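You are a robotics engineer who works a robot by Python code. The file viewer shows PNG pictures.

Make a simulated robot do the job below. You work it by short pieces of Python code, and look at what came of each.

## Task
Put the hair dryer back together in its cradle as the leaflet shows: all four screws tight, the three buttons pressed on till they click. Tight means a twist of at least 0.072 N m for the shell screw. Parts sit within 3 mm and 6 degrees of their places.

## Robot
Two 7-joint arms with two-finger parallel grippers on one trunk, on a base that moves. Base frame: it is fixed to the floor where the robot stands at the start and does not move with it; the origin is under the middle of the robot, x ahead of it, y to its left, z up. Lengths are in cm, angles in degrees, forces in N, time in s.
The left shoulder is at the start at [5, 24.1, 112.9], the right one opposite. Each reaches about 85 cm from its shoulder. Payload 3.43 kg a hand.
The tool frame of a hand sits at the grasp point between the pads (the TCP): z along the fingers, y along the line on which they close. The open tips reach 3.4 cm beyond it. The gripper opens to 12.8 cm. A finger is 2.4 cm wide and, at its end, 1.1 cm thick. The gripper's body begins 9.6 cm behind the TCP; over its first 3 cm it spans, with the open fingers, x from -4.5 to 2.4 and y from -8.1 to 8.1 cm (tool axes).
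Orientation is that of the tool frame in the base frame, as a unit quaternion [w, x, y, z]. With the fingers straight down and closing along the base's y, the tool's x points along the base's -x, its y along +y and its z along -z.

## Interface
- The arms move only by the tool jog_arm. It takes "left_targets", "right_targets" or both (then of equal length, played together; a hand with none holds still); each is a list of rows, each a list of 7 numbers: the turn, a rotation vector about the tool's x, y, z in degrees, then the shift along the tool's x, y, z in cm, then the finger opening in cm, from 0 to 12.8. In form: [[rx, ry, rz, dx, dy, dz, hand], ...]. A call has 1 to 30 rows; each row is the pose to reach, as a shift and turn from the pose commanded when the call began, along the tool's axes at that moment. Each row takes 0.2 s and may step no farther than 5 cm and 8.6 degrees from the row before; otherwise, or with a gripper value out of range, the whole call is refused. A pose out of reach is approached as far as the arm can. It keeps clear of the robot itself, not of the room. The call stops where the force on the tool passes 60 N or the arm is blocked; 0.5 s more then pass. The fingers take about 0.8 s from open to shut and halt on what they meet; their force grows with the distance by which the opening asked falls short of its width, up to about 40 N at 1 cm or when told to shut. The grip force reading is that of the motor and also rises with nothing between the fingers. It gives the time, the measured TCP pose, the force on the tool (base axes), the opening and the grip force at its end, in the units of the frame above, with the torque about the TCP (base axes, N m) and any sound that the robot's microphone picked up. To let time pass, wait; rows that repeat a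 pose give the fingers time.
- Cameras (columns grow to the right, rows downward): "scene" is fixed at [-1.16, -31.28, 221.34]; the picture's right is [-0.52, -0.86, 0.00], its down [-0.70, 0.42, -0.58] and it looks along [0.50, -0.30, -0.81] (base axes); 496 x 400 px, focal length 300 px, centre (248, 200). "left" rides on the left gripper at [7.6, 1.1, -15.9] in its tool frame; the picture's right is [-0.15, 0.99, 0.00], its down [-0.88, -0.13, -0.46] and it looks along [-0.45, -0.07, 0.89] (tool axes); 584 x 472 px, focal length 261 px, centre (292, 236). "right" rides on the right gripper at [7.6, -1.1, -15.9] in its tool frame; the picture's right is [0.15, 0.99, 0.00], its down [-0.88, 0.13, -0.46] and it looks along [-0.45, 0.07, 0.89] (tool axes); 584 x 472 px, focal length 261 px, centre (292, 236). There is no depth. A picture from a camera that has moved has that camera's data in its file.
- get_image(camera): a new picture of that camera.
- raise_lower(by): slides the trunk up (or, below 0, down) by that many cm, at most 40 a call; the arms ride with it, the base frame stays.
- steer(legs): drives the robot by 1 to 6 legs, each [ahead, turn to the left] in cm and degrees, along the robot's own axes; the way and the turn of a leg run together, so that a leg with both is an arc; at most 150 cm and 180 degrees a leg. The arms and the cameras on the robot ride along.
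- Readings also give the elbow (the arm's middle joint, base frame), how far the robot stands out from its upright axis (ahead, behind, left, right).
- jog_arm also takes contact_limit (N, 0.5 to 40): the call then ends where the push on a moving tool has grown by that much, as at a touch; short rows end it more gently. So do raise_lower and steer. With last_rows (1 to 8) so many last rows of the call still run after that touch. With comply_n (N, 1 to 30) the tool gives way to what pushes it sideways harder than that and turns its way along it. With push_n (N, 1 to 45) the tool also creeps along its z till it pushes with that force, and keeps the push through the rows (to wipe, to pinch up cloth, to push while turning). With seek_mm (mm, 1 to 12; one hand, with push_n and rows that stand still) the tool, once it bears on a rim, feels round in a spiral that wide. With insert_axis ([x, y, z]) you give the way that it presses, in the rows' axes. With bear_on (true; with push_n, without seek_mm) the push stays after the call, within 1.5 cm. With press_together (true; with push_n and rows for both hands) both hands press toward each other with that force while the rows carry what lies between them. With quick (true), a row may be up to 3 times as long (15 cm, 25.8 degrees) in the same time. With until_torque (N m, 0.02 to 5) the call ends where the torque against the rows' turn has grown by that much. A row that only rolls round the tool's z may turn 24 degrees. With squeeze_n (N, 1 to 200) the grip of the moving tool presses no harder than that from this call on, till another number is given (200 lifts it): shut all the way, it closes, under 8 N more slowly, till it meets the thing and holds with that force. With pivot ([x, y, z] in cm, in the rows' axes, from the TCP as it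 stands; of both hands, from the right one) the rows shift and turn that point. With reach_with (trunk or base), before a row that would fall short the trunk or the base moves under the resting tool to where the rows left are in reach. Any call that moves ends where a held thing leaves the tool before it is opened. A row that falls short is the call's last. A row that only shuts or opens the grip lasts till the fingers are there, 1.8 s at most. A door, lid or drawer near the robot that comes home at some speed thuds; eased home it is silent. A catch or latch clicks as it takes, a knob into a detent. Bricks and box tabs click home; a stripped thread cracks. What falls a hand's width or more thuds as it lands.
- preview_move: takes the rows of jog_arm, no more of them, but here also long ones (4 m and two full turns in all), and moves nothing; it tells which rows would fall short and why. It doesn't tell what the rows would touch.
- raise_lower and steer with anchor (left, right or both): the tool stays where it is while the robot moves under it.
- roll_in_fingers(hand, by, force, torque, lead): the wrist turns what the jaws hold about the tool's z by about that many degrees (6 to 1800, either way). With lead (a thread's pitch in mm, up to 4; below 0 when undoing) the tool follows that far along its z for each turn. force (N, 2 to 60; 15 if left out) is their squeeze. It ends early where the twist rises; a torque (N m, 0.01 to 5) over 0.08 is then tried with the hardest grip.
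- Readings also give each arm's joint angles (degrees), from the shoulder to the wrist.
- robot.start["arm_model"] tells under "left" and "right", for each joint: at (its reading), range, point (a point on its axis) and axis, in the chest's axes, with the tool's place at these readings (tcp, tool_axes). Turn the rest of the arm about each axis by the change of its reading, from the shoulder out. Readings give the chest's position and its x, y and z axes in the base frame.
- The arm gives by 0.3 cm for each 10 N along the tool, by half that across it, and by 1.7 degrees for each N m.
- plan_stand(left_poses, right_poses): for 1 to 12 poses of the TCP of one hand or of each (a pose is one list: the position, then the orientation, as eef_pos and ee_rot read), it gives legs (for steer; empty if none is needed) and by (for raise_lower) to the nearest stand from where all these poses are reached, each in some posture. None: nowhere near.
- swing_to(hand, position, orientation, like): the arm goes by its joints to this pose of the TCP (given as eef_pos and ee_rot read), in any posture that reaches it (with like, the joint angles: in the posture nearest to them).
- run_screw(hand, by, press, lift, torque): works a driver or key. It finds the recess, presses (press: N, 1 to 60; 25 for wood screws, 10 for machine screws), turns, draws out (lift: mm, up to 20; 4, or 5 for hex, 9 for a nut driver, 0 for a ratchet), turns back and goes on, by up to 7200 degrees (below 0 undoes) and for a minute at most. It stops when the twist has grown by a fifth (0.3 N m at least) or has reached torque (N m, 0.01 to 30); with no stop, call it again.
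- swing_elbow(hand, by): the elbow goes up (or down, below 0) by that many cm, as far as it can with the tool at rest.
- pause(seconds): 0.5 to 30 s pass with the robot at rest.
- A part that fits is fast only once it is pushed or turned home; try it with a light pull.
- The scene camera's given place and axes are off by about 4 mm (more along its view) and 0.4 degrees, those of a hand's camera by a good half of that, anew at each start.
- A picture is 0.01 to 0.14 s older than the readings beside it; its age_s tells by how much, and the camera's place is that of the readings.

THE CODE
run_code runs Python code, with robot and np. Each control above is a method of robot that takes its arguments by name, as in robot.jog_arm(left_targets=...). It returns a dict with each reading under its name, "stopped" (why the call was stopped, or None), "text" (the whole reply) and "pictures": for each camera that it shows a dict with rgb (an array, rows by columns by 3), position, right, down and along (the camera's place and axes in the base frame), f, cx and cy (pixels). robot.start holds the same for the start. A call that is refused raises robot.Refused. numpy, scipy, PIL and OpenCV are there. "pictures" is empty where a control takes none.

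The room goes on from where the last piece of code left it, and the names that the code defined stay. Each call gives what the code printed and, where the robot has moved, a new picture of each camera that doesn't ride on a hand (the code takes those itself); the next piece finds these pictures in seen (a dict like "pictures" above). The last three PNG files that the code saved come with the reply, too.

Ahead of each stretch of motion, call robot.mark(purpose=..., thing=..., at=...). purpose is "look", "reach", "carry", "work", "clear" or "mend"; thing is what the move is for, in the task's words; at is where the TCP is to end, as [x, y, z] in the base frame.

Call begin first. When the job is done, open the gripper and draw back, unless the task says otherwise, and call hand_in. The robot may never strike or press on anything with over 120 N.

Request:
begin()

```text
The code runs in /workdir/runs/start0.
time: 0.0
left_eef_pos: [44.01, -0.88, 107.23]
left_ee_rot: [0.001, -0.001, 1.0, 0.0]
left_wrist_force: [-0.5, 0.7, 0.8]
left_torque: [0.01, -0.01, 0.03]
left_finger_gap: 12.82
left_grip_force: 0.1
left_joint angles: [109.5, 8.3, -82.8, 78.8, 107.4, -103.1, 73.9]
left_elbow: [34.19, 26.68, 123.56]
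right_eef_pos: [36.37, -37.72, 115.82]
right_ee_rot: [0.0, 0.0, 1.0, 0.001]
right_wrist_force: [-0.2, -0.7, 0.3]
right_torque: [0.01, 0.02, -0.01]
right_finger_gap: 12.84
right_grip_force: 0.1
right_joint angles: [-9.3, 125.2, 33.5, 97.2, -51.6, 103.6, -154.5]
right_elbow: [9.44, -48.62, 130.97]
trunk travel left (down, up): [-30.0, 10.1]
robot x, y, heading: [0.73, 0.1, 0.0]
stands out: [48.6, 28.0, 32.7, 56.1]
chest position: [0.02, 0.08, 112.9]
chest axes: [[1.0, 0.0, 0.0], [0.0, 1.0, 0.0], [0.0, 0.0, 1.0]]
at 0 s; pictures: scene
```

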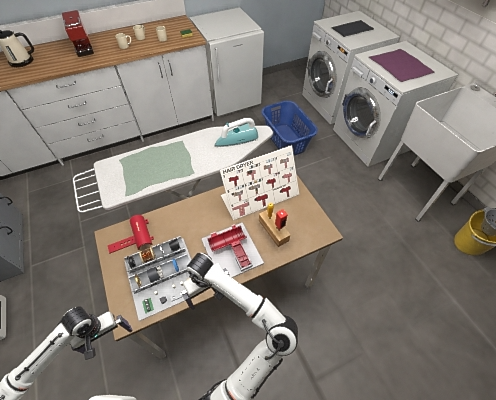

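```python
from PIL import Image
import numpy as np, cv2, json
print(robot.start.keys())
print(robot.start["arm_model"])
def save(pic,name,scale=1,crop=None):
    im=Image.fromarray(pic['rgb'].astype(np.uint8))
    if crop: im=im.crop(crop)
    if scale!=1: im=im.resize((int(im.width*scale),int(im.height*scale)),Image.LANCZOS)
    im.save(name)
P={}
for c in ['scene','left','right']:
    r=robot.get_image(camera=c)
    P[c]=r['pictures'][c]
    print(c,{k:v for k,v in P[c].items() if k!='rgb'})
save(P['scene'],'s.png',5,(90,130,350,350))
save(P['left'],'l.png',2)
save(P['right'],'r.png',2)
```

```text
dict_keys(['stopped', 'text', 'time', 'left_eef_pos', 'left_ee_rot', 'left_wrist_force', 'left_torque', 'left_finger_gap', 'left_grip_force', 'left_joint angles', 'left_elbow', 'right_eef_pos', 'right_ee_rot', 'right_wrist_force', 'right_torque', 'right_finger_gap', 'right_grip_force', 'right_joint angles', 'right_elbow', 'trunk travel left (down, up)', 'robot x, y, heading', 'stands out', 'chest position', 'chest axes', 'pictures', 'arm_model'])
{'left': {'at': [109.49, 8.28, -82.81, 78.82, 107.45, -103.06, 73.89], 'range': [[-66.0, 170.0], [-23.0, 147.0], [-147.0, 147.0], [2.0, 144.0], [-164.0, 164.0], [-115.0, 115.0], [-172.0, 172.0]], 'point': [[5.0, 17.68, 0.0], [5.0, 24.12, 0.0], [13.68, 25.45, 3.07], [34.1, 26.61, 10.57], [38.51, 18.3, 13.32], [44.06, -0.78, 17.94], [44.06, -0.78, 12.44]], 'axis': [[0.0, -1.0, 0.0], [-0.3337, 0.0, 0.9427], [-0.9329, -0.144, -0.3302], [0.348, -0.1238, -0.9293], [-0.2721, 0.9352, -0.2265], [-0.9602, -0.2793, 0.0003], [0.0001, 0.0005, 1.0]], 'slides': [False, False, False, False, False, False, False], 'tcp': [44.06, -0.79, -5.66], 'tool_axes': [[-1.0, -0.0018, 0.0001], [-0.0018, 1.0, -0.0005], [-0.0001, -0.0005, -1.0]]}, 'right': {'at':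 [-9.32, 125.18, 33.48, 97.19, -51.61, 103.65, -154.51], 'range': [[-66.0, 170.0], [-23.0, 147.0], [-147.0, 147.0], [2.0, 144.0], [-164.0, 164.0], [-115.0, 115.0], [-172.0, 172.0]], 'point': [[5.0, -17.67, 0.0], [5.0, -24.11, 0.0], [5.87, -31.72, 5.29], [9.69, -48.82, 18.25], [18.52, -46.35, 21.72], [36.42, -37.83, 26.54], [36.42, -37.82, 21.04]], 'axis': [[0.0, -1.0, 0.0], [-0.9868, 0.0, 0.162], [0.0934, -0.8173, 0.5686], [-0.434, 0.4806, 0.762], [0.8773, 0.4177, 0.2362], [-0.43, 0.9028, 0.0007], [-0.0001, 0.0008, -1.0]], 'slides': [False, False, False, False, False, False, False], 'tcp': [36.41, -37.81, 2.94], 'tool_axes': [[-1.0, 0.0004, 0.0001], [0.0004, 1.0, 0.0008], [-0.0001, 0.0008, -1.0]]}}
scene {'position': array([ -1.16, -31.28, 221.34]), 'right': array([-0.5174, -0.8558,  0.    ]), 'down': array([-0.6961,  0.4209, -0.5816]), 'along': array([ 0.4977, -0.3009, -0.8135]), 'f': 300.4, 'cx': 248.0, 'cy': 200.0, 'age_s': 0.043}
left {'position': array([ 36.44,   0.4 , 123.05]), 'right': array([1.447e-01, 9.895e-01, 8.000e-04]), 'down': array([ 0.8806, -0.1291,  0.4559]), 'along': array([ 0.4512, -0.0652, -0.89  ]), 'f': 260.9, 'cx': 292.0, 'cy': 236.0, 'age_s': 0.023}
right {'position': array([ 28.85, -38.96, 131.78]), 'right': array([-1.459e-01,  9.893e-01, -9.000e-04]), 'down': array([0.8808, 0.1303, 0.4553]), 'along': array([ 0.4505,  0.0656, -0.8904]), 'f': 260.9, 'cx': 292.0, 'cy': 236.0, 'age_s': 0.024}
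at 0 s; pictures: s.png, l.png, r.png
```

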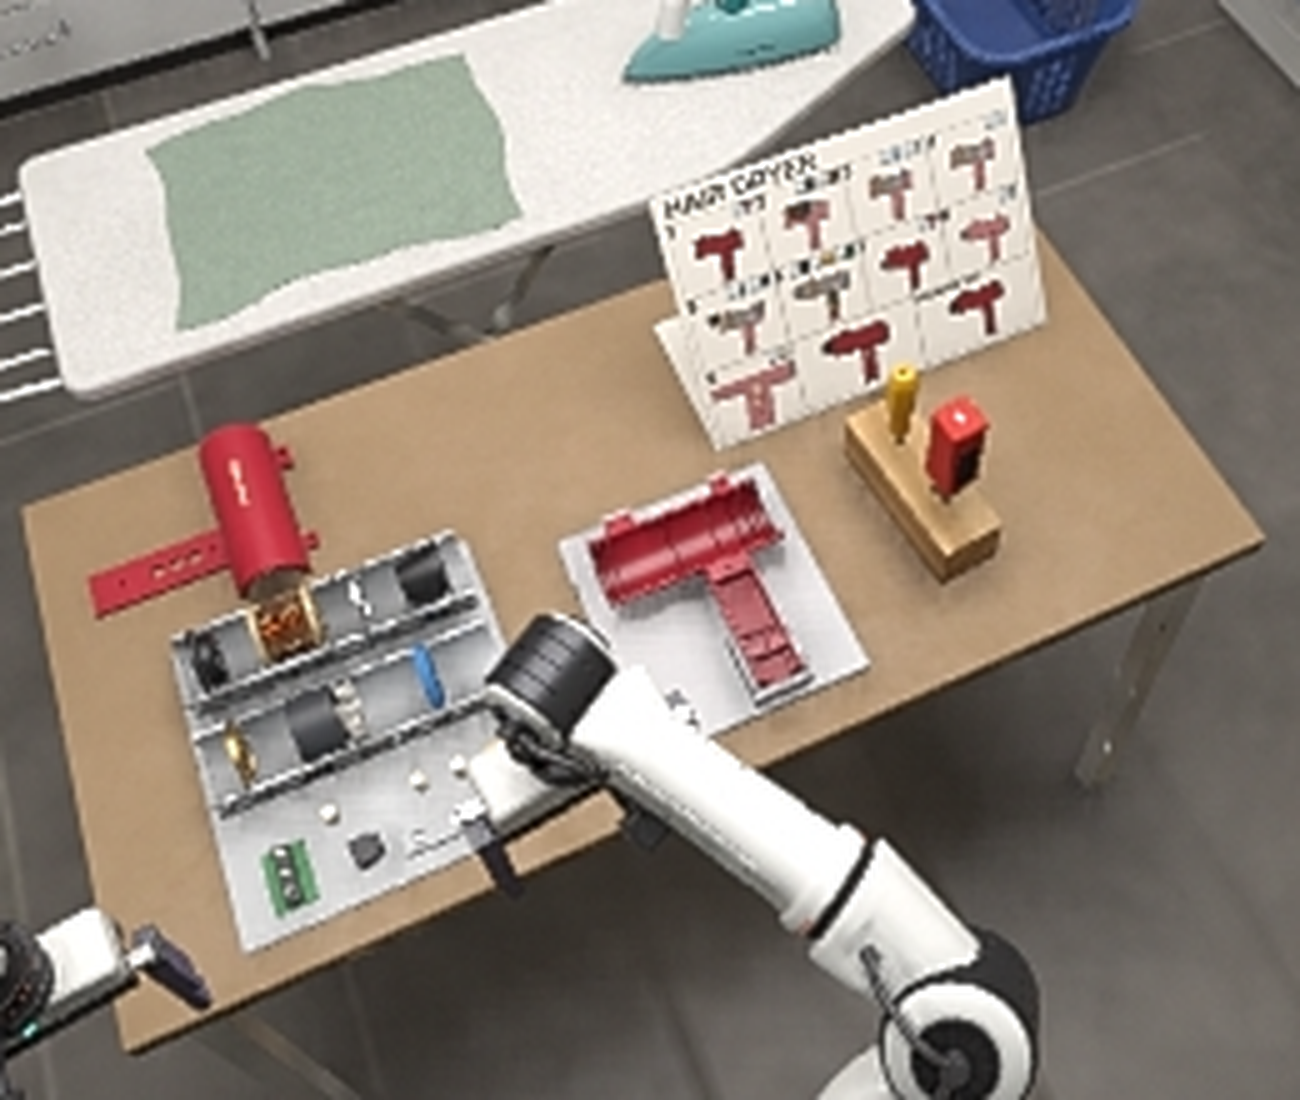

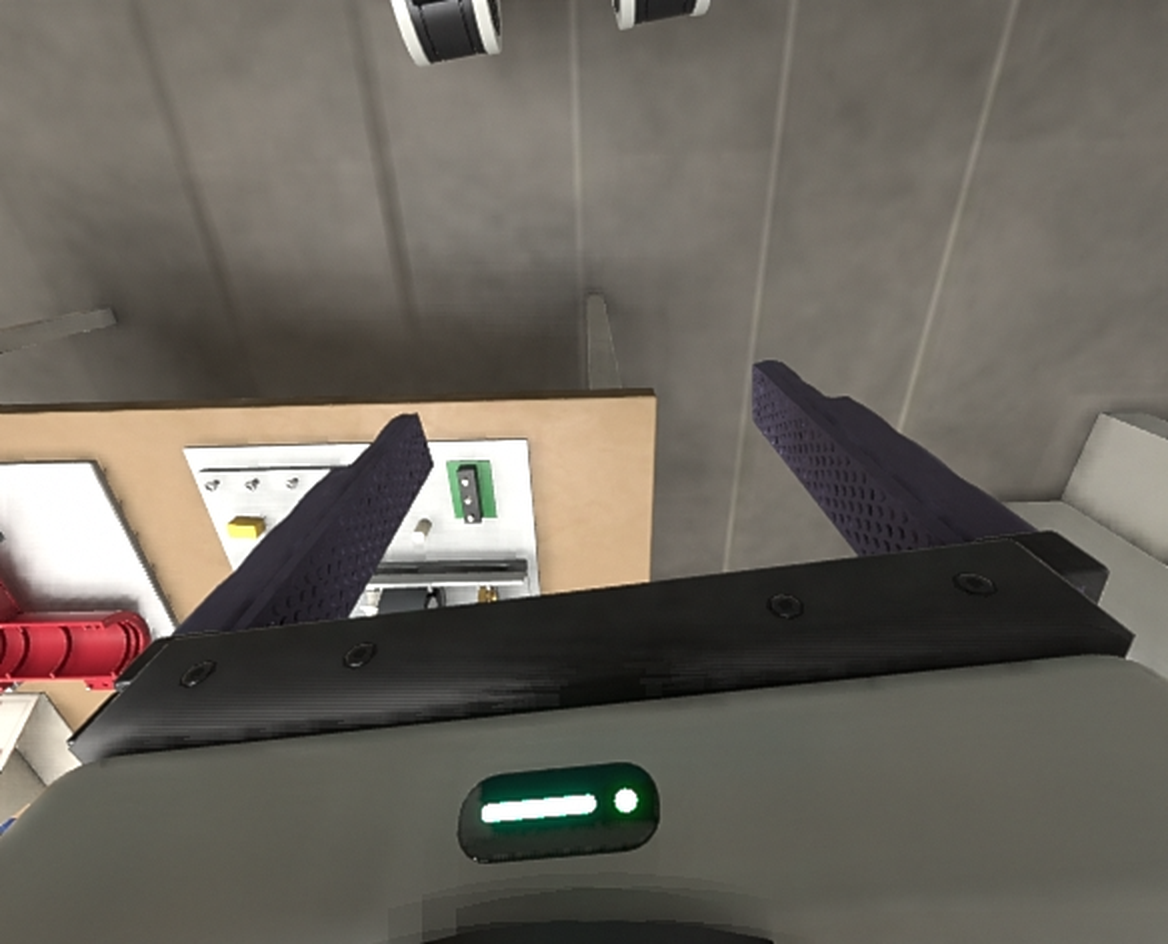

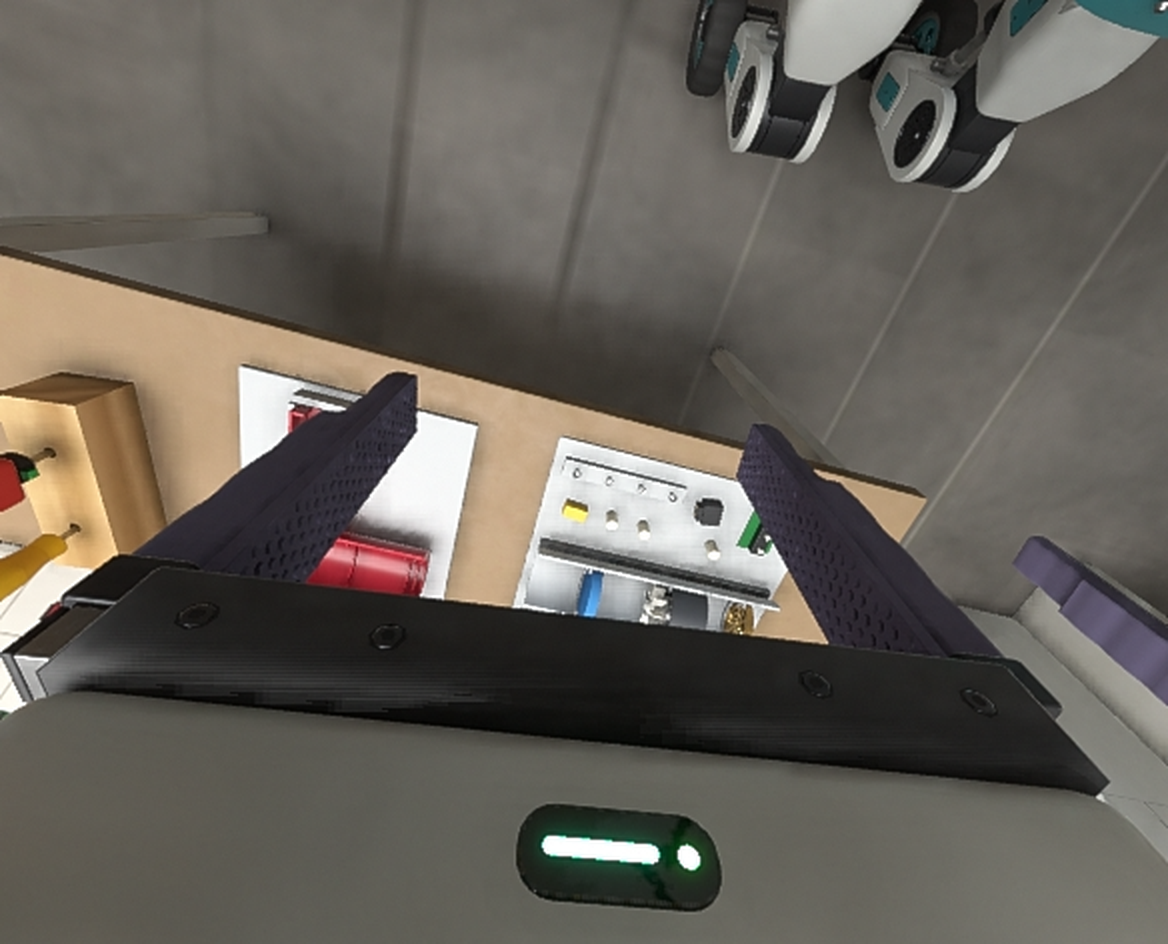

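```python
from scipy.spatial.transform import Rotation as R
def ray(p,u,v):
    d=p['along']+p['right']*(u-p['cx'])/p['f']+p['down']*(v-p['cy'])/p['f']
    return np.array(p['position'],float),d/np.linalg.norm(d)
def onz(p,u,v,z):
    o,d=ray(p,u,v); return o+d*(z-o[2])/d[2]
def proj(p,X):
    d=np.array(X,float)-p['position']
    z=d@p['along']
    return np.stack([p['cx']+p['f']*(d@p['right'])/z,p['cy']+p['f']*(d@p['down'])/z],-1)
def tri(obs):
    A=np.zeros((3,3));b=np.zeros(3)
    for p,u,v in obs:
        o,d=ray(p,u,v);M=np.eye(3)-np.outer(d,d);A+=M;b+=M@o
    X=np.linalg.solve(A,b)
    return X,[np.round(proj(p,X)-[u,v],1) for p,u,v in obs]
np.set_printoptions(precision=2,suppress=True,linewidth=150)
L,Rr,S=P['left'],P['right'],P['scene']
print('table corner',tri([(L,655/2,396/2),(Rr,924/2,497/2),(S,90+130/5,130+1050/5)]))
print('tray corner',tri([(L,185/2,447/2),(Rr,561/2,437/2)]))
print('yellow',tri([(L,246/2,525/2),(Rr,575/2,510/2)]))
print('cradle plate corner',tri([(L,97/2,461/2),(Rr,478/2,423/2)]))
```

```text
table corner (array([52.18,  4.38, 79.06]), [array([-0.5, -0. ]), array([ 1., -3.]), array([-0.7, -1.6])])
tray corner (array([ 50.84, -38.18,  80.06]), [array([0.1, 1.8]), array([ 0.4, -1.5])])
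yellow (array([ 59.03, -35.52,  81.09]), [array([0. , 1.8]), array([ 0.3, -1.5])])
cradle plate corner (array([ 50.91, -47.19,  79.66]), [array([0. , 0.7]), array([ 0.1, -0.6])])
at 0 s; pictures: none, as the robot has not moved
```

```python
def s5(u,v): return (90+u/5,130+v/5)
for n,(u,v),z in [('tbl NL',(130,1050),79.3),('tbl NR',(1262,540),79.3),('tbl FL',(24,512),79.3),('leaf BL',(718,448),79.5),('leaf BR',(1048,322),79.5),
   ('cradle plate NR',(868,665),80),('cp FR',(762,463),80),('cp FL',(560,543),80),('tray NL',(245,950),80),('tray FL',(172,640),82),('tray FR',(455,532),82),('block',(945,580),79.5),('red shell',(255,505),83),('drv',(960,412),97),('ydrv',(903,372),97)]:
    print(n,onz(S,*s5(u,v),z))
save(S,'s.png',10,(210,140,310,230))
```

```text
tbl NL [51.31  4.25 79.3 ]
tbl NR [  38.4 -114.    79.3]
tbl FL [110.12  -1.95  79.3 ]
leaf BL [ 78.32 -70.    79.5 ]
leaf BR [  73.38 -111.82   79.5 ]
cradle plate NR [ 47.92 -70.12  80.  ]
cp FR [ 73.85 -73.04  80.  ]
cp FL [ 76.41 -49.7   80.  ]
tray NL [53.89 -7.26 80.  ]
tray FL [ 85.56 -11.34  82.  ]
tray FR [ 82.19 -40.58  82.  ]
block [ 51.91 -82.32  79.5 ]
red shell [ 95.47 -23.78  83.  ]
drv [ 59.77 -87.75  97.  ]
ydrv [ 66.69 -85.6   97.  ]
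at 0 s; pictures: s.png
```

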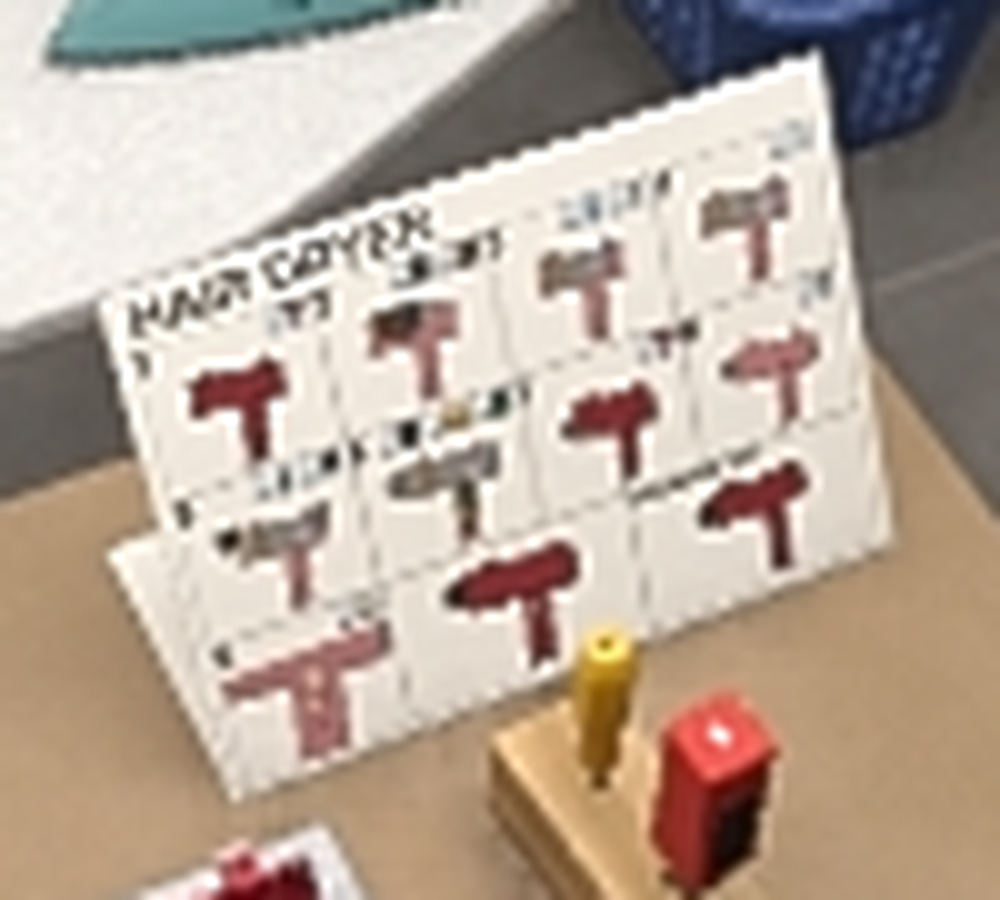

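```python
print(tri([(L,460/2,60/2),(Rr,785/2,158/2)]))
print(tri([(L,662/2,22/2),(Rr,945/2,188/2)]))
def Rz(a): return R.from_euler('z',a,degrees=True)
RD=R.from_matrix(np.diag([-1,1,-1.]))
def q(Rm):
    x=Rm.as_quat(); return [float(x[3]),float(x[0]),float(x[1]),float(x[2])]
def Rq(qq): return R.from_quat([qq[1],qq[2],qq[3],qq[0]])
def pose(p,Rm): return [float(a) for a in p]+q(Rm)
D=Rz(-6.3)*RD
lp=[pose([95,-24,86],D),pose([82,-14,85],D),pose([58,-12,83],D),pose([70,-60,86],D),pose([55,-65,86],D)]
rp=[pose([60,-88,100],D),pose([70,-60,86],D),pose([55,-65,100],D),pose([55,-35,100],D)]
for a,b in [(lp,rp),(lp[1:],rp),(lp[:1],None)]:
    try:
        r=robot.plan_stand(left_poses=a,right_poses=b) if b else robot.plan_stand(left_poses=a)
        print(r['text'])
    except Exception as e: print(e)
save(S,'s.png',2)
```

```text
(array([ 19.03, -11.82,  45.79]), [array([-0.1, -1.1]), array([-0.4,  0.8])])
(array([19.18, 12.05, 46.18]), [array([ 0.1, -0.5]), array([-0.3,  0.3])])
legs: None
by: None
legs: None
by: None
legs: [[0.0, -53.1], [37.5, 0.0], [0.0, -6.9]]
by: 0.0
at 0 s; pictures: scene, s.png
```

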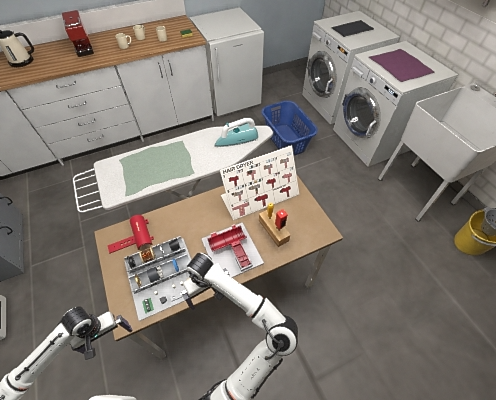

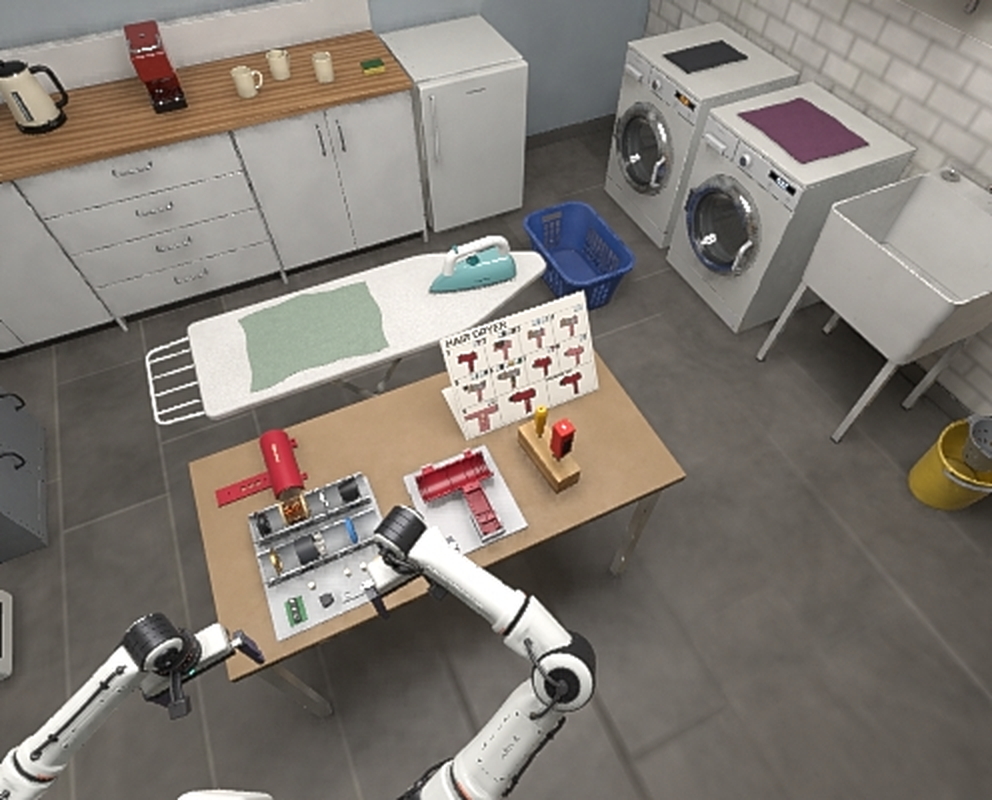

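```python
S0=[robot.get_image(camera='scene')['pictures']['scene']['rgb'].astype(float) for i in range(4)]
print(np.std(S0,axis=0).mean())
T0=np.array([51.3,4.25]);HD=-6.22
ea=np.array([np.cos(np.radians(HD)),np.sin(np.radians(HD))]);eb=np.array([-ea[1],ea[0]])
def t2w(a,b,z): return np.array([*(T0+a*ea+b*eb),z])
def w2t(p): return np.array([(p[:2]-T0)@ea,(p[:2]-T0)@eb,p[2] if len(p)>2 else 0])
def endof(legs,st=(0.73,0.1,0)):
    x,y,h=st
    for d,t in legs:
        n=50
        for i in range(n):
            h+=t/n/2; x+=d/n*np.cos(np.radians(h)); y+=d/n*np.sin(np.radians(h)); h+=t/n/2
    return x,y,h
for a in [30,36,42,48,54]:
  try:
    r=robot.plan_stand(left_poses=[pose(t2w(a,-40,86),D)],right_poses=[pose(t2w(a,-80,86),D)])
    if r['legs']:
        e=endof(r['legs']);print(a,r['legs'],r['by'],w2t(np.array(e)))
    else: print(a,r['text'])
  except Exception as e: print(e)
for a in [50,56,62]:
    r=robot.plan_stand(left_poses=[pose(t2w(a,-50,86),D)])
    if r['legs']:
        e=endof(r['legs']);print(a,r['legs'],r['by'],w2t(np.array(e)))
    else: print(a,r['text'])
```

```text
0.6177202013449817
30 [[0.0, -51.3], [48.02, 0.0], [0.0, 51.3]] 0.0 [-15.91 -43.61  -0.  ]
36 [[0.0, -60.3], [60.47, 0.0], [0.0, 60.3]] 0.0 [-14.35 -58.58   0.  ]
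42 [[0.0, -63.4], [67.08, 0.0], [0.0, 63.4]] 0.0 [-13.47 -65.98   0.  ]
48 legs: None
by: None
54 legs: None
by: None
50 [[0.0, -36.9], [37.5, 0.0], [0.0, -53.1]] -10.0 [-17.57 -28.74 -90.  ]
56 [[0.0, -51.3], [48.02, 0.0], [0.0, -38.7]] -20.0 [-15.91 -43.61 -90.  ]
62 [[0.0, -51.3], [48.02, 0.0], [0.0, -38.7]] -20.0 [-15.91 -43.61 -90.  ]
at 0 s; pictures: scene
```

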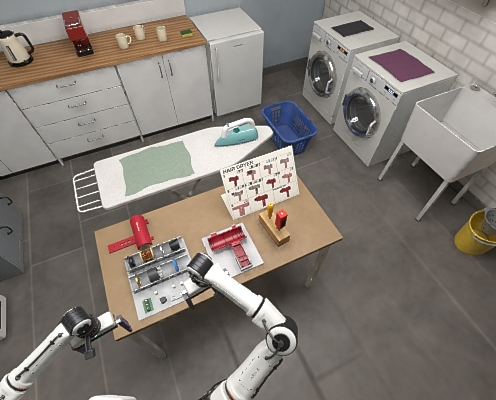

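```python
from scipy.optimize import least_squares
AM=robot.start['arm_model']
def fk(hand,qd,full=False):
    m=AM[hand];Rm=np.eye(3);t=np.zeros(3);pts=[]
    for i in range(7):
        ax=np.array(m['axis'][i]);ax=ax/np.linalg.norm(ax);p=np.array(m['point'][i])
        pts.append(Rm@p+t)
        Ri=R.from_rotvec(ax*np.radians(qd[i]-m['at'][i])).as_matrix()
        t=t+Rm@(p-Ri@p);Rm=Rm@Ri
    p=Rm@np.array(m['tcp'])+t;Ro=Rm@np.array(m['tool_axes']).T
    return (p,Ro,pts) if full else (p,Ro)
def ik(hand,p,Rt,q0=None,tries=1,marg=3):
    m=AM[hand];lo=np.array(m['range'])[:,0]+marg;hi=np.array(m['range'])[:,1]-marg
    out=[]
    rng=np.random.default_rng(0)
    for k in range(tries):
        s=np.clip(q0,lo+.01,hi-.01) if (k==0 and q0 is not None) else rng.uniform(lo,hi)
        def f(x):
            pp,Ro=fk(hand,x)
            return np.r_[pp-p,20*R.from_matrix(Ro@Rt.as_matrix().T).as_rotvec(),0.001*(x-s)]
        r=least_squares(f,s,bounds=(lo,hi),max_nfev=60)
        out.append((np.linalg.norm(r.fun[:6]),r.x))
    return out
def test(hand,a,b,z,yaw,st=(-15,-56,112.9),q0=None):
    p=np.array([a-st[0],b-st[1],z-st[2]])
    o=ik(hand,p,Rz(yaw)*RD,q0 if q0 is not None else AM[hand]['at'])
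    e,x=o[0]
    return round(e,2),np.round(x),np.round(fk(hand,x,True)[2][3])
for st in [(-15,-56,112.9),(-16,-52,112.9),(-15,-60,112.9)]:
  print(st)
  for n,h,a,b,z,y in [('shell','left',46,-23,86,0),('shell','left',46,-23,86,90),('shell','left',46,-23,86,-90),('r1L','left',31,-15,87,0),('r1L','left',31,-15,87,-90),('r1L','left',31,-15,87,90),('board','left',9,-16,83,0),('yellow','left',12,-38,83,0),('cr','left',25,-70,87,0),('crh','left',10,-67,85,0),('crh','left',10,-67,85,-90),('drv','right',18,-90,97,0),('screw','right',8,-30,95,0),('crR','right',25,-60,87,0)]:
    print(n,h,y,test(h,a,b,z,y,st))
```

```text
(-15, -56, 112.9)
shell left 0 (np.float64(0.0), array([ 89.,  34., -95.,  51.,  93., -85.,  17.]), array([32., 40., -1.]))
shell left 90 (np.float64(0.0), array([ 89.,  34., -97.,  51.,  94., -84., 107.]), array([32., 40., -0.]))
shell left -90 (np.float64(0.0), array([ 89.,  34., -95.,  51.,  93., -85., -73.]), array([32., 40., -1.]))
r1L left 0 (np.float64(0.0), array([ 92.,  68., -97.,  94.,  91., -85.,  26.]), array([18., 52.,  0.]))
r1L left -90 (np.float64(0.0), array([ 92.,  68., -97.,  94.,  90., -85., -64.]), array([18., 52.,  0.]))
r1L left 90 (np.float64(0.0), array([ 93.,  68., -97.,  94.,  91., -85., 116.]), array([18., 52.,  0.]))
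board left 0 (np.float64(0.0), array([  88.,  106., -103.,  138.,   79.,  -79.,   33.]), array([-2., 54., -0.]))
yellow left 0 (np.float64(0.31), array([  85.,   53., -101.,  141.,   77.,  -83.,   89.]), array([25., 48., -2.]))
cr left 0 (np.float64(0.0), array([ 92., -12., -96.,  72.,  94., -84.,  84.]), array([35., 15.,  1.]))
crh left 0 (np.float64(0.0), array([ 90., -10., -98., 104.,  88., -83., 114.]), array([35., 17., -0.]))
crh left -90 (np.float64(0.0), array([ 91., -10., -98., 104.,  89., -82.,  24.]), array([35., 17.,  0.]))
drv right 0 (np.float64(0.0), array([ -15.,  110.,   23.,  127.,  -71.,   83., -137.]), array([ 10., -53.,  11.]))
screw right 0 (np.float64(26.85), array([-63., 144.,  76., 139., -78.,  33., -79.]), array([ 29., -41.,  11.]))
crR right 0 (np.float64(7.49), array([ -63.,  144.,   58.,  122.,  -80.,   51., -102.]), array([ 29., -41.,  11.]))
(-16, -52, 112.9)
shell left 0 (np.float64(0.0), array([ 89.,  29., -95.,  48.,  93., -85.,  20.]), array([33., 37., -1.]))
shell left 90 (np.float64(0.0), array([ 89.,  28., -97.,  48.,  94., -84., 110.]), array([33., 37., -1.]))
shell left -90 (np.float64(0.0), array([ 89.,  29., -95.,  48.,  93., -85., -70.]), array([33., 37., -1.]))
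r1L left 0 (np.float64(0.0), array([ 92.,  64., -97.,  95.,  90., -85.,  32.]), array([21., 51.,  0.]))
r1L left -90 (np.float64(0.0), array([ 92.,  64., -97.,  95.,  90., -85., -58.]), array([21., 51.,  0.]))
r1L left 90 (np.float64(0.0), array([ 92.,  64., -97.,  95.,  91., -85., 122.]), array([21., 51.,  0.]))
board left 0 (np.float64(0.04), array([  88.,   98., -104.,  141.,   77.,  -80.,   44.]), array([ 3., 55., -0.]))
yellow left 0 (np.float64(0.0), array([  85.,   43., -101.,  137.,   77.,  -83.,   96.]), array([29., 44., -2.]))
cr left 0 (np.float64(0.35), array([ 86., -20., -90.,  59.,  86., -89.,  79.]), array([33., 12., -2.]))
crh left 0 (np.float64(0.0), array([ 91., -16., -98.,  94.,  90., -82., 110.]), array([34., 14.,  0.]))
crh left -90 (np.float64(0.0), array([ 91., -16., -98.,  94.,  90., -82.,  20.]), array([34., 14.,  0.]))
drv right 0 (np.float64(0.0), array([ -13.,  104.,   21.,  122.,  -74.,   89., -144.]), array([  9., -54.,   7.]))
screw right 0 (np.float64(23.59), array([-63., 144.,  76., 139., -77.,  37., -80.]), array([ 29., -41.,  11.]))
crR right 0 (np.float64(5.19), array([ -63.,  144.,   56.,  119.,  -79.,   55., -106.]), array([ 29., -41.,  11.]))
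(-15, -60, 112.9)
shell left 0 (np.float64(0.0), array([ 89.,  36., -95.,  47.,  93., -85.,  11.]), array([31., 41., -1.]))
shell left 90 (np.float64(0.0), array([ 89.,  36., -96.,  47.,  94., -85., 101.]), array([31., 41., -1.]))
shell left -90 (np.float64(0.0), array([ 88.,  36., -95.,  47.,  93., -85., -79.]), array([31., 41., -1.]))
r1L left 0 (np.float64(0.0), array([ 93.,  71., -97.,  90.,  91., -85.,  19.]), array([17., 53.,  0.]))
r1L left -90 (np.float64(0.0), array([ 92.,  71., -97.,  90.,  91., -85., -71.]), array([17., 53.,  0.]))
r1L left 90 (np.float64(0.0), array([ 93.,  71., -98.,  90.,  91., -85., 109.]), array([17., 53.,  0.]))
board left 0 (np.float64(0.0), array([  88.,  110., -103.,  133.,   80.,  -79.,   24.]), array([-4., 54., -0.]))
yellow left 0 (np.float64(0.78), array([  85.,   62., -102.,  141.,   78.,  -82.,   80.]), array([21., 51., -2.]))
cr left 0 (np.float64(0.0), array([ 92.,  -5., -96.,  81.,  93., -84.,  86.]), array([36., 20.,  1.]))
crh left 0 (np.float64(0.0), array([ 89.,  -2., -97., 112.,  86., -83., 115.]), array([36., 21., -1.]))
crh left -90 (np.float64(0.0), array([ 91.,  -3., -99., 112.,  87., -82.,  25.]), array([36., 21.,  0.]))
drv right 0 (np.float64(0.0), array([ -21.,  119.,   27.,  130.,  -66.,   76., -131.]), array([ 12., -51.,  14.]))
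screw right 0 (np.float64(30.12), array([-63., 144.,  76., 139., -79.,  31., -78.]), array([ 29., -41.,  11.]))
crR right 0 (np.float64(10.11), array([ -63.,  144.,   59.,  123.,  -81.,   47., -100.]), array([ 29., -41.,  11.]))
at 0 s; pictures: none, as the robot has not moved
```

```python
goal=t2w(-16.5,-57,0)
def f(x):
    e=endof([[14,-85],[x[0],0],[26,85+HD],[x[1],0]]);return [e[0]-goal[0],e[1]-goal[1]]
x=least_squares(f,[15,5]).x;print(x,goal)
legs=[[14,-85],[float(x[0]),0],[26,85+HD],[float(x[1]),0]]
assert x.min()>0
robot.mark(purpose='reach',thing='hair dryer parts and cradle',at=[float(v) for v in t2w(27,-58,107)])
r=robot.steer(legs=legs);print(r['text'])
for c in ['left','right']:
    P[c]=robot.get_image(camera=c)['pictures'][c]
save(P['left'],'l.png',2);save(P['right'],'r.png',2)
```

```text
[25.1  -0.39] [ 28.72 -50.63   0.  ]
Traceback (most recent call last):
  File "code7", line 7, in <module>
    assert x.min()>0
           ^^^^^^^^^
AssertionError
at 0 s; pictures: none, as the robot has not moved
```

```python
def f(x):
    e=endof([[10,-88],[x[0],0],[24,88+HD],[x[1],0]]);return [e[0]-goal[0],e[1]-goal[1]]
x=least_squares(f,[15,5]).x;print(x,goal)
legs=[[10,-88],[float(x[0]),0],[24,88+HD],[float(x[1]),0]]
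assert x.min()>0
robot.mark(purpose='reach',thing='hair dryer parts and cradle',at=[float(v) for v in t2w(27,-58,107)])
r=robot.steer(legs=legs);print(r['text'])
for c in ['left','right']:
    P[c]=robot.get_image(camera=c)['pictures'][c]
save(P['left'],'l.png',2);save(P['right'],'r.png',2)
```

```text
[27.73  5.57] [ 28.72 -50.63   0.  ]
time: 10.0
left_eef_pos: [72.38, -56.12, 107.26]
left_ee_rot: [0.0, 0.05, 0.999, 0.0]
left_wrist_force: [0.3, -0.6, 1.1]
left_torque: [-0.02, 0.02, 0.01]
left_finger_gap: 12.82
left_grip_force: 0.1
left_joint angles: [109.4, 8.2, -82.7, 78.9, 107.4, -103.1, 74.0]
left_elbow: [65.27, -27.56, 123.4]
right_eef_pos: [61.31, -92.11, 115.75]
right_ee_rot: [0.0, 0.051, 0.999, -0.001]
right_wrist_force: [0.1, -0.2, -0.4]
right_torque: [0.01, 0.01, 0.03]
right_finger_gap: 12.84
right_grip_force: 0.1
right_joint angles: [-9.3, 125.2, 33.5, 97.3, -51.6, 103.6, -154.4]
right_elbow: [33.13, -100.37, 130.99]
trunk travel left (down, up): [-30.0, 10.1]
robot x, y, heading: [28.65, -50.66, -5.9]
stands out: [48.6, 28.0, 32.7, 56.1]
chest position: [28.73, -50.83, 112.87]
chest axes: [[0.9949, -0.1004, -0.0003], [0.1004, 0.9949, 0.0], [0.0003, -0.0001, 1.0]]
at 10 s; pictures: scene, l.png, r.png
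```

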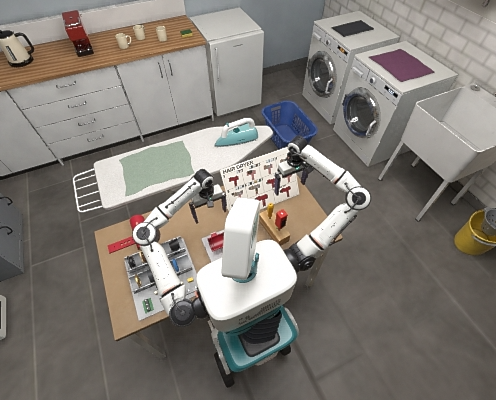

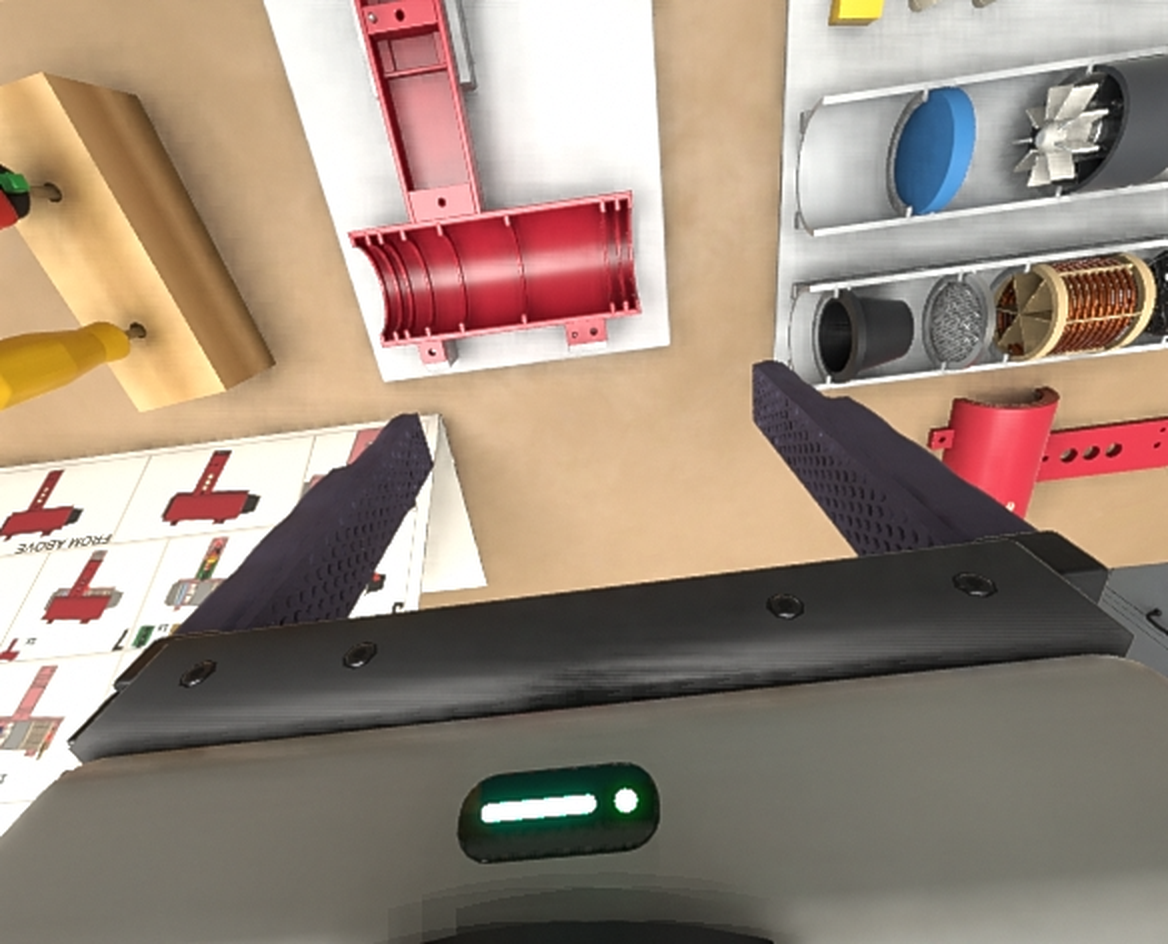

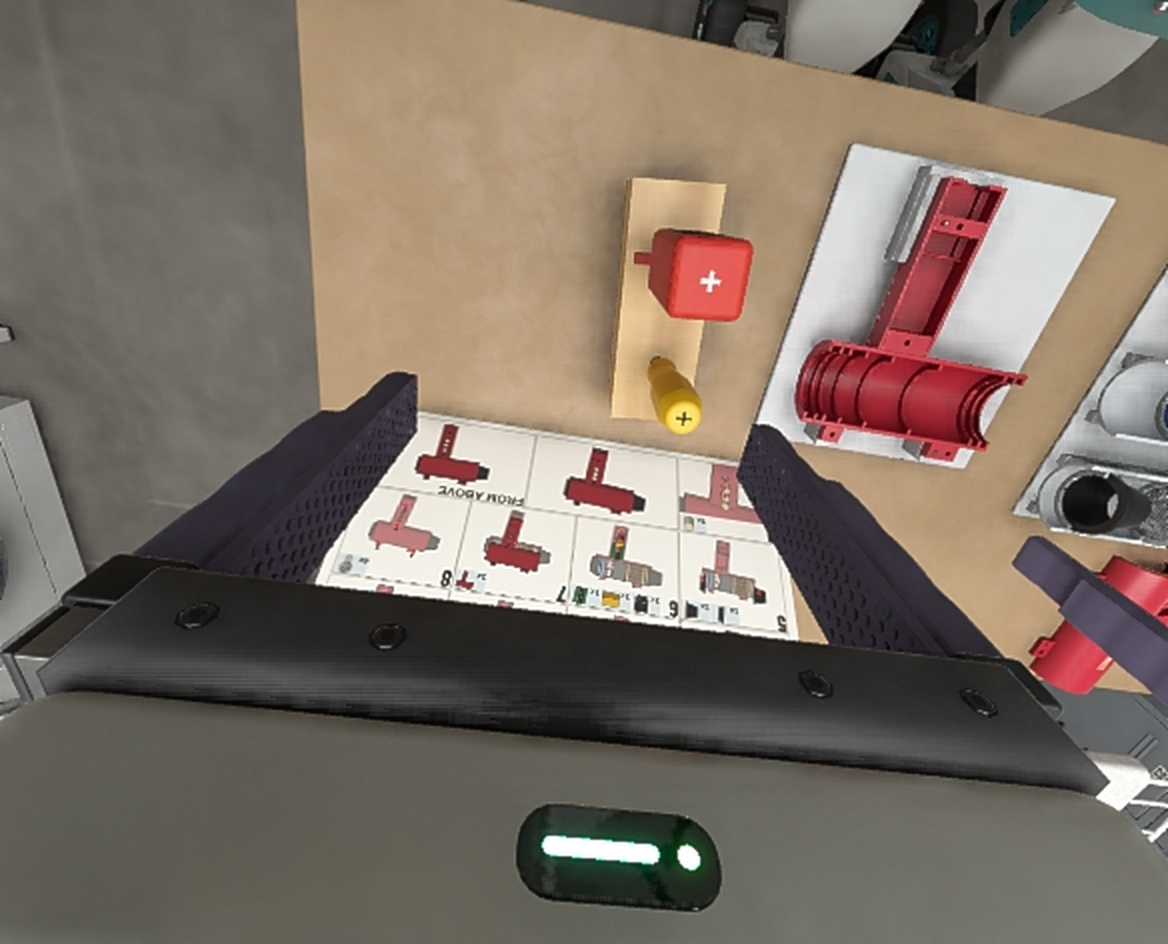

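```python
L1,R1=P['left'],P['right']
SC1=seen['scene']
def tt(obs):
    X,e=tri(obs);return w2t(X),[tuple(float(a) for a in x) for x in e]
print('fromabove',tt([(L1,63/2,545/2),(R1,481/2,494/2)]))
print('grid',tt([(L1,149/2,457/2),(R1,535/2,436/2)]))
print('7',tt([(L1,121/2,640/2),(R1,563/2,596/2)]))
print('hole1',tt([(L1,441/2,202/2),(R1,906/2,342/2)]))
print('hole2',tt([(L1,400/2,15/2),(R1,958/2,226/2)]))
print('hole3',tt([(L1,431/2,352/2),(R1,830/2,433/2)]))
print('hole4',tt([(L1,593/2,331/2),(R1,947/2,453/2)]))
print('plate',tt([(L1,669/2,345/2),(R1,966/2,468/2)]))
A=tri([(L1,149/2,457/2),(R1,535/2,436/2)])[0];B=tri([(L1,121/2,640/2),(R1,563/2,596/2)])[0]
a_,b_=w2t(A),w2t(B);sl=(b_[0]-a_[0])/(b_[2]-a_[2]);print('lean',np.degrees(np.arctan(sl)))
n=np.array([*ea,-sl]);n/=np.linalg.norm(n)
def onplane(p,u,v,X0,n):
    o,d=ray(p,u,v);return o+d*((X0-o)@n)/(d@n)
for u,v in [(650,197),(1010,77),(718,448),(1048,322)]: print(w2t(onplane(S,*s5(u,v),A,n)))
```

```text
fromabove (array([  38.31, -101.77,   88.38]), [(0.0, 0.2), (0.0, -0.1)])
grid (array([ 34.37, -97.57,  81.57]), [(0.1, 1.0), (0.2, -0.8)])
7 (array([ 42.75, -93.  ,  95.87]), [(-0.2, 1.9), (0.2, -1.5)])
hole1 (array([ 18.67, -65.84,  85.18]), [(0.2, 2.4), (0.9, -1.5)])
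hole2 (array([  9.21, -65.67,  85.21]), [(0.3, 3.3), (1.4, -1.7)])
hole3 (array([ 28.14, -69.22,  84.9 ]), [(0.1, 1.9), (0.5, -1.4)])
hole4 (array([ 28.29, -57.15,  85.1 ]), [(-0.0, 2.4), (0.7, -1.6)])
plate (array([ 30.94, -51.3 ,  81.49]), [(-0.1, 1.8), (0.5, -1.2)])
lean 30.33570734569353
[ 49.15 -70.71 106.82]
[  48.98 -112.44  106.52]
[ 34.03 -70.57  80.98]
[  33.84 -112.4    80.66]
at 10 s; pictures: none, as the robot has not moved
```

```python
print('red top',tt([(R1,710/2,281/2),(S,*s5(960,412))]))
print('yel top',tt([(R1,684/2,418/2),(S,*s5(904,371))]))
from scipy.spatial.transform import Slerp
ST={}
def upd(r):
    global ST
    if 'left_eef_pos' in r: ST=r
    return r
upd(r)
def cur(h): return np.array(ST[h+'_eef_pos'],float),Rq(ST[h+'_ee_rot'])
RT=Rz(HD)
def ori(yaw=0,pitch=0,roll=0):
    # table-frame: yaw about z, pitch: fingers lean forward (+a) before yaw, roll: fingers lean to +b before yaw
    return RT*Rz(yaw)*R.from_euler('y',-pitch,degrees=True)*R.from_euler('x',roll,degrees=True)*RD
def camrig(h):
    p=P[h];return np.array([7.6,1.1 if h=='left' else -1.1,-15.9])
def path_rows(p0,R0,g0,wps,vmax=3.5,wmax=7.0,blend=2.0,ease=True,nmin=2):
    # wps: list of (p,R,g); returns absolute samples
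    ps=[np.array(p0)]+[np.array(w[0],float) for w in wps];Rs=[R0]+[w[1] for w in wps];gs=[g0]+[w[2] for w in wps]
    seg=[max(np.linalg.norm(ps[i+1]-ps[i])/vmax,np.degrees((Rs[i].inv()*Rs[i+1]).magnitude())/wmax,1e-3) for i in range(len(wps))]
    s=np.r_[0,np.cumsum(seg)];tot=s[-1]
    N=400;u=np.linspace(0,tot,N)
    Pp=np.stack([np.interp(u,s,[p[k] for p in ps]) for k in range(3)],1)
    G=np.interp(u,s,gs);sl=Slerp(s,R.concatenate(Rs))
    if len(wps)>1 and blend>0:
        w=max(1,int(blend/vmax/tot*N))
        w=min(w,N//4)
        pad=np.r_[2*Pp[0]-Pp[w:0:-1],Pp,2*Pp[-1]-Pp[-2:-w-2:-1]]
        k=np.ones(2*w+1)/(2*w+1)
        Pp=np.stack([np.convolve(pad[:,j],k,'valid') for j in range(3)],1)
    acc=1.5 if ease else 0
    n=max(nmin,int(np.ceil(tot+acc)))
    t=np.arange(1,n+1)/n
    if ease:
        fa=min(0.5,acc/n);v=1/(1-fa)
        x=np.where(t<fa,v*t*t/2/fa,np.where(t>1-fa,1-v*(1-t)**2/2/fa,v*(t-fa/2)))
    else: x=t
    uu=np.clip(x*tot,0,tot)
    return [(np.array([np.interp(a,u,Pp[:,j]) for j in range(3)]),sl(a),float(np.interp(a,u,G))) for a in uu]
def torows(p0,R0,samples):
    return [[*map(float,(R0.inv()*Rm).as_rotvec(degrees=True)),*map(float,R0.inv().apply(p-p0)),float(np.clip(g,0,12.8))] for p,Rm,g in samples]
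GR={'left':12.8,'right':12.8}
def brief(r,hs=('left','right')):
    out=[]
    for h in hs:
        p,Rm=np.array(r[h+'_eef_pos']),Rq(r[h+'_ee_rot'])
        e=(RT.inv()*Rm*RD.inv()).as_euler('ZYX',degrees=True)
        F=RT.inv().apply(r[h+'_wrist_force']);Tq=RT.inv().apply(r[h+'_torque'])
        out.append(f"{h}: abz={w2t(p)} ypr={e*[1,-1,1]} F={F} T={Tq} gap={r[h+'_finger_gap']} gf={r[h+'_grip_force']} q={r[h+'_joint angles']}")
    known=['time','left_','right_','trunk travel','robot x','stands out','chest']
    extra=[l for l in r['text'].split('\n') if not any(l.startswith(k) for k in known)]
    print(f"t={r['time']} stopped={r['stopped']} chestz={r['chest position'][2]}",'|'.join(extra));print('\n'.join(out))
def plan(h,wps,**kw):
    p0,R0=cur(h)
    w=[];g=GR[h];Rl=R0
    for x in wps:
        Rl=x[1] if len(x)>1 and x[1] is not None else Rl
        g=x[2] if len(x)>2 and x[2] is not None else g
        w.append((t2w(*x[0]),Rl,g))
    return torows(p0,R0,path_rows(p0,R0,GR[h],w,**kw)),g
def prev(h,wps,**kw):
    rows,g=plan(h,wps,**kw);r=robot.preview_move(**{h+'_targets':rows[:30] if len(rows)<=30 else rows[1::2]});print(len(rows),r['text'])
def go(h,wps,opt={},tail=0,**kw):
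    rows,g=plan(h,wps,**kw);rows+= [rows[-1]]*tail
    assert len(rows)<=30,len(rows)
    r=upd(robot.jog_arm(**{h+'_targets':rows},**opt));GR[h]=g;brief(r,(h,));return r
def mark(pu,th,abz): robot.mark(purpose=pu,thing=th,at=[float(v) for v in t2w(*abz)])
PICS=[]
def snap(h,n=3):
    rs=[robot.get_image(camera=h) for i in range(n)]
    p=dict(rs[-1]['pictures'][h]);p['rgb']=np.mean([x['pictures'][h]['rgb'] for x in rs],0).round().astype(np.uint8)
    p['hand']=h;p['tcp']=np.array(ST[h+'_eef_pos']);p['quat']=ST[h+'_ee_rot'];p['gap']=ST[h+'_finger_gap'];p['id']=len(PICS)
    PICS.append(p);print('pic',p['id'],h);return p
def tcp_for_cam(h,cam_abz,Rm): return w2t(t2w(*cam_abz)-Rm.apply(camrig(h)))
L1=snap('left');R1=snap('right')
O1=ori(-4,36);p1=tcp_for_cam('right',(21.5,-91,111),O1);print(p1)
prev('right',[(p1,O1,12.8)])
```

```text
red top (array([ 15.35, -88.53, 102.3 ]), [(0.7, 1.9), (0.4, 0.2)])
yel top (array([ 24.24, -87.21,  98.56]), [(-0.1, -0.4), (-0.1, -0.1)])
pic 0 left
pic 1 right
[ 37.03 -90.98 102.6 ]
8 every row is in reach
at 10 s; pictures: scene
```

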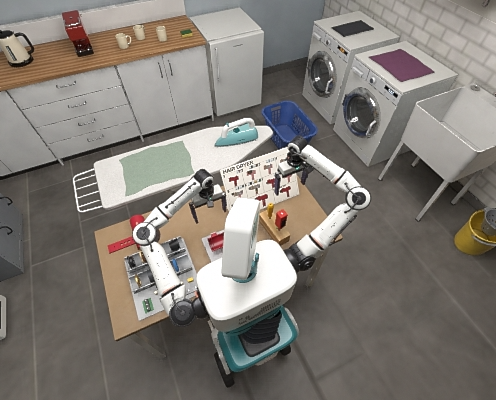

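```python
mark('look','leaflet',p1)
go('right',[(p1,O1,12.8)])
p2=snap('right',5)
def rectify(p,X0,ex,ey,w,h,ppc,name=None,interp=cv2.INTER_CUBIC):
    xs=(np.arange(int(w*ppc))+.5)/ppc;ys=(np.arange(int(h*ppc))+.5)/ppc
    X=X0+xs[None,:,None]*ex+ys[:,None,None]*ey
    uv=(proj(p,X)-0.5).astype(np.float32)
    im=cv2.remap(p['rgb'],uv[...,0],uv[...,1],interp)
    if name: Image.fromarray(im).save(name)
    return im
LX0=t2w(49.1,-70.6,106.7);Lex=-np.array([*eb,0]);Ley=t2w(34,-70.6,80.9)-LX0;Ley/=np.linalg.norm(Ley)
rectify(p2,LX0,Lex,Ley,42,30,36,'leaf.png',cv2.INTER_LANCZOS4)
save(p2,'r.png',2)
```

```text
t=12.0 stopped=None chestz=112.88 right joints allow a turn about the tool's z of: [290.0, -40.0]
right: abz=[ 37.04 -90.95 102.64] ypr=[-4.02 36.01  0.31] F=[-0.61  0.03  0.4 ] T=[ 0.   -0.04 -0.01] gap=12.84 gf=0.0 q=[-26.3, 124.6, 27.5, 113.8, -92.1, 50.2, -125.2]
pic 2 right
at 12 s; pictures: scene, leaf.png, r.png
```

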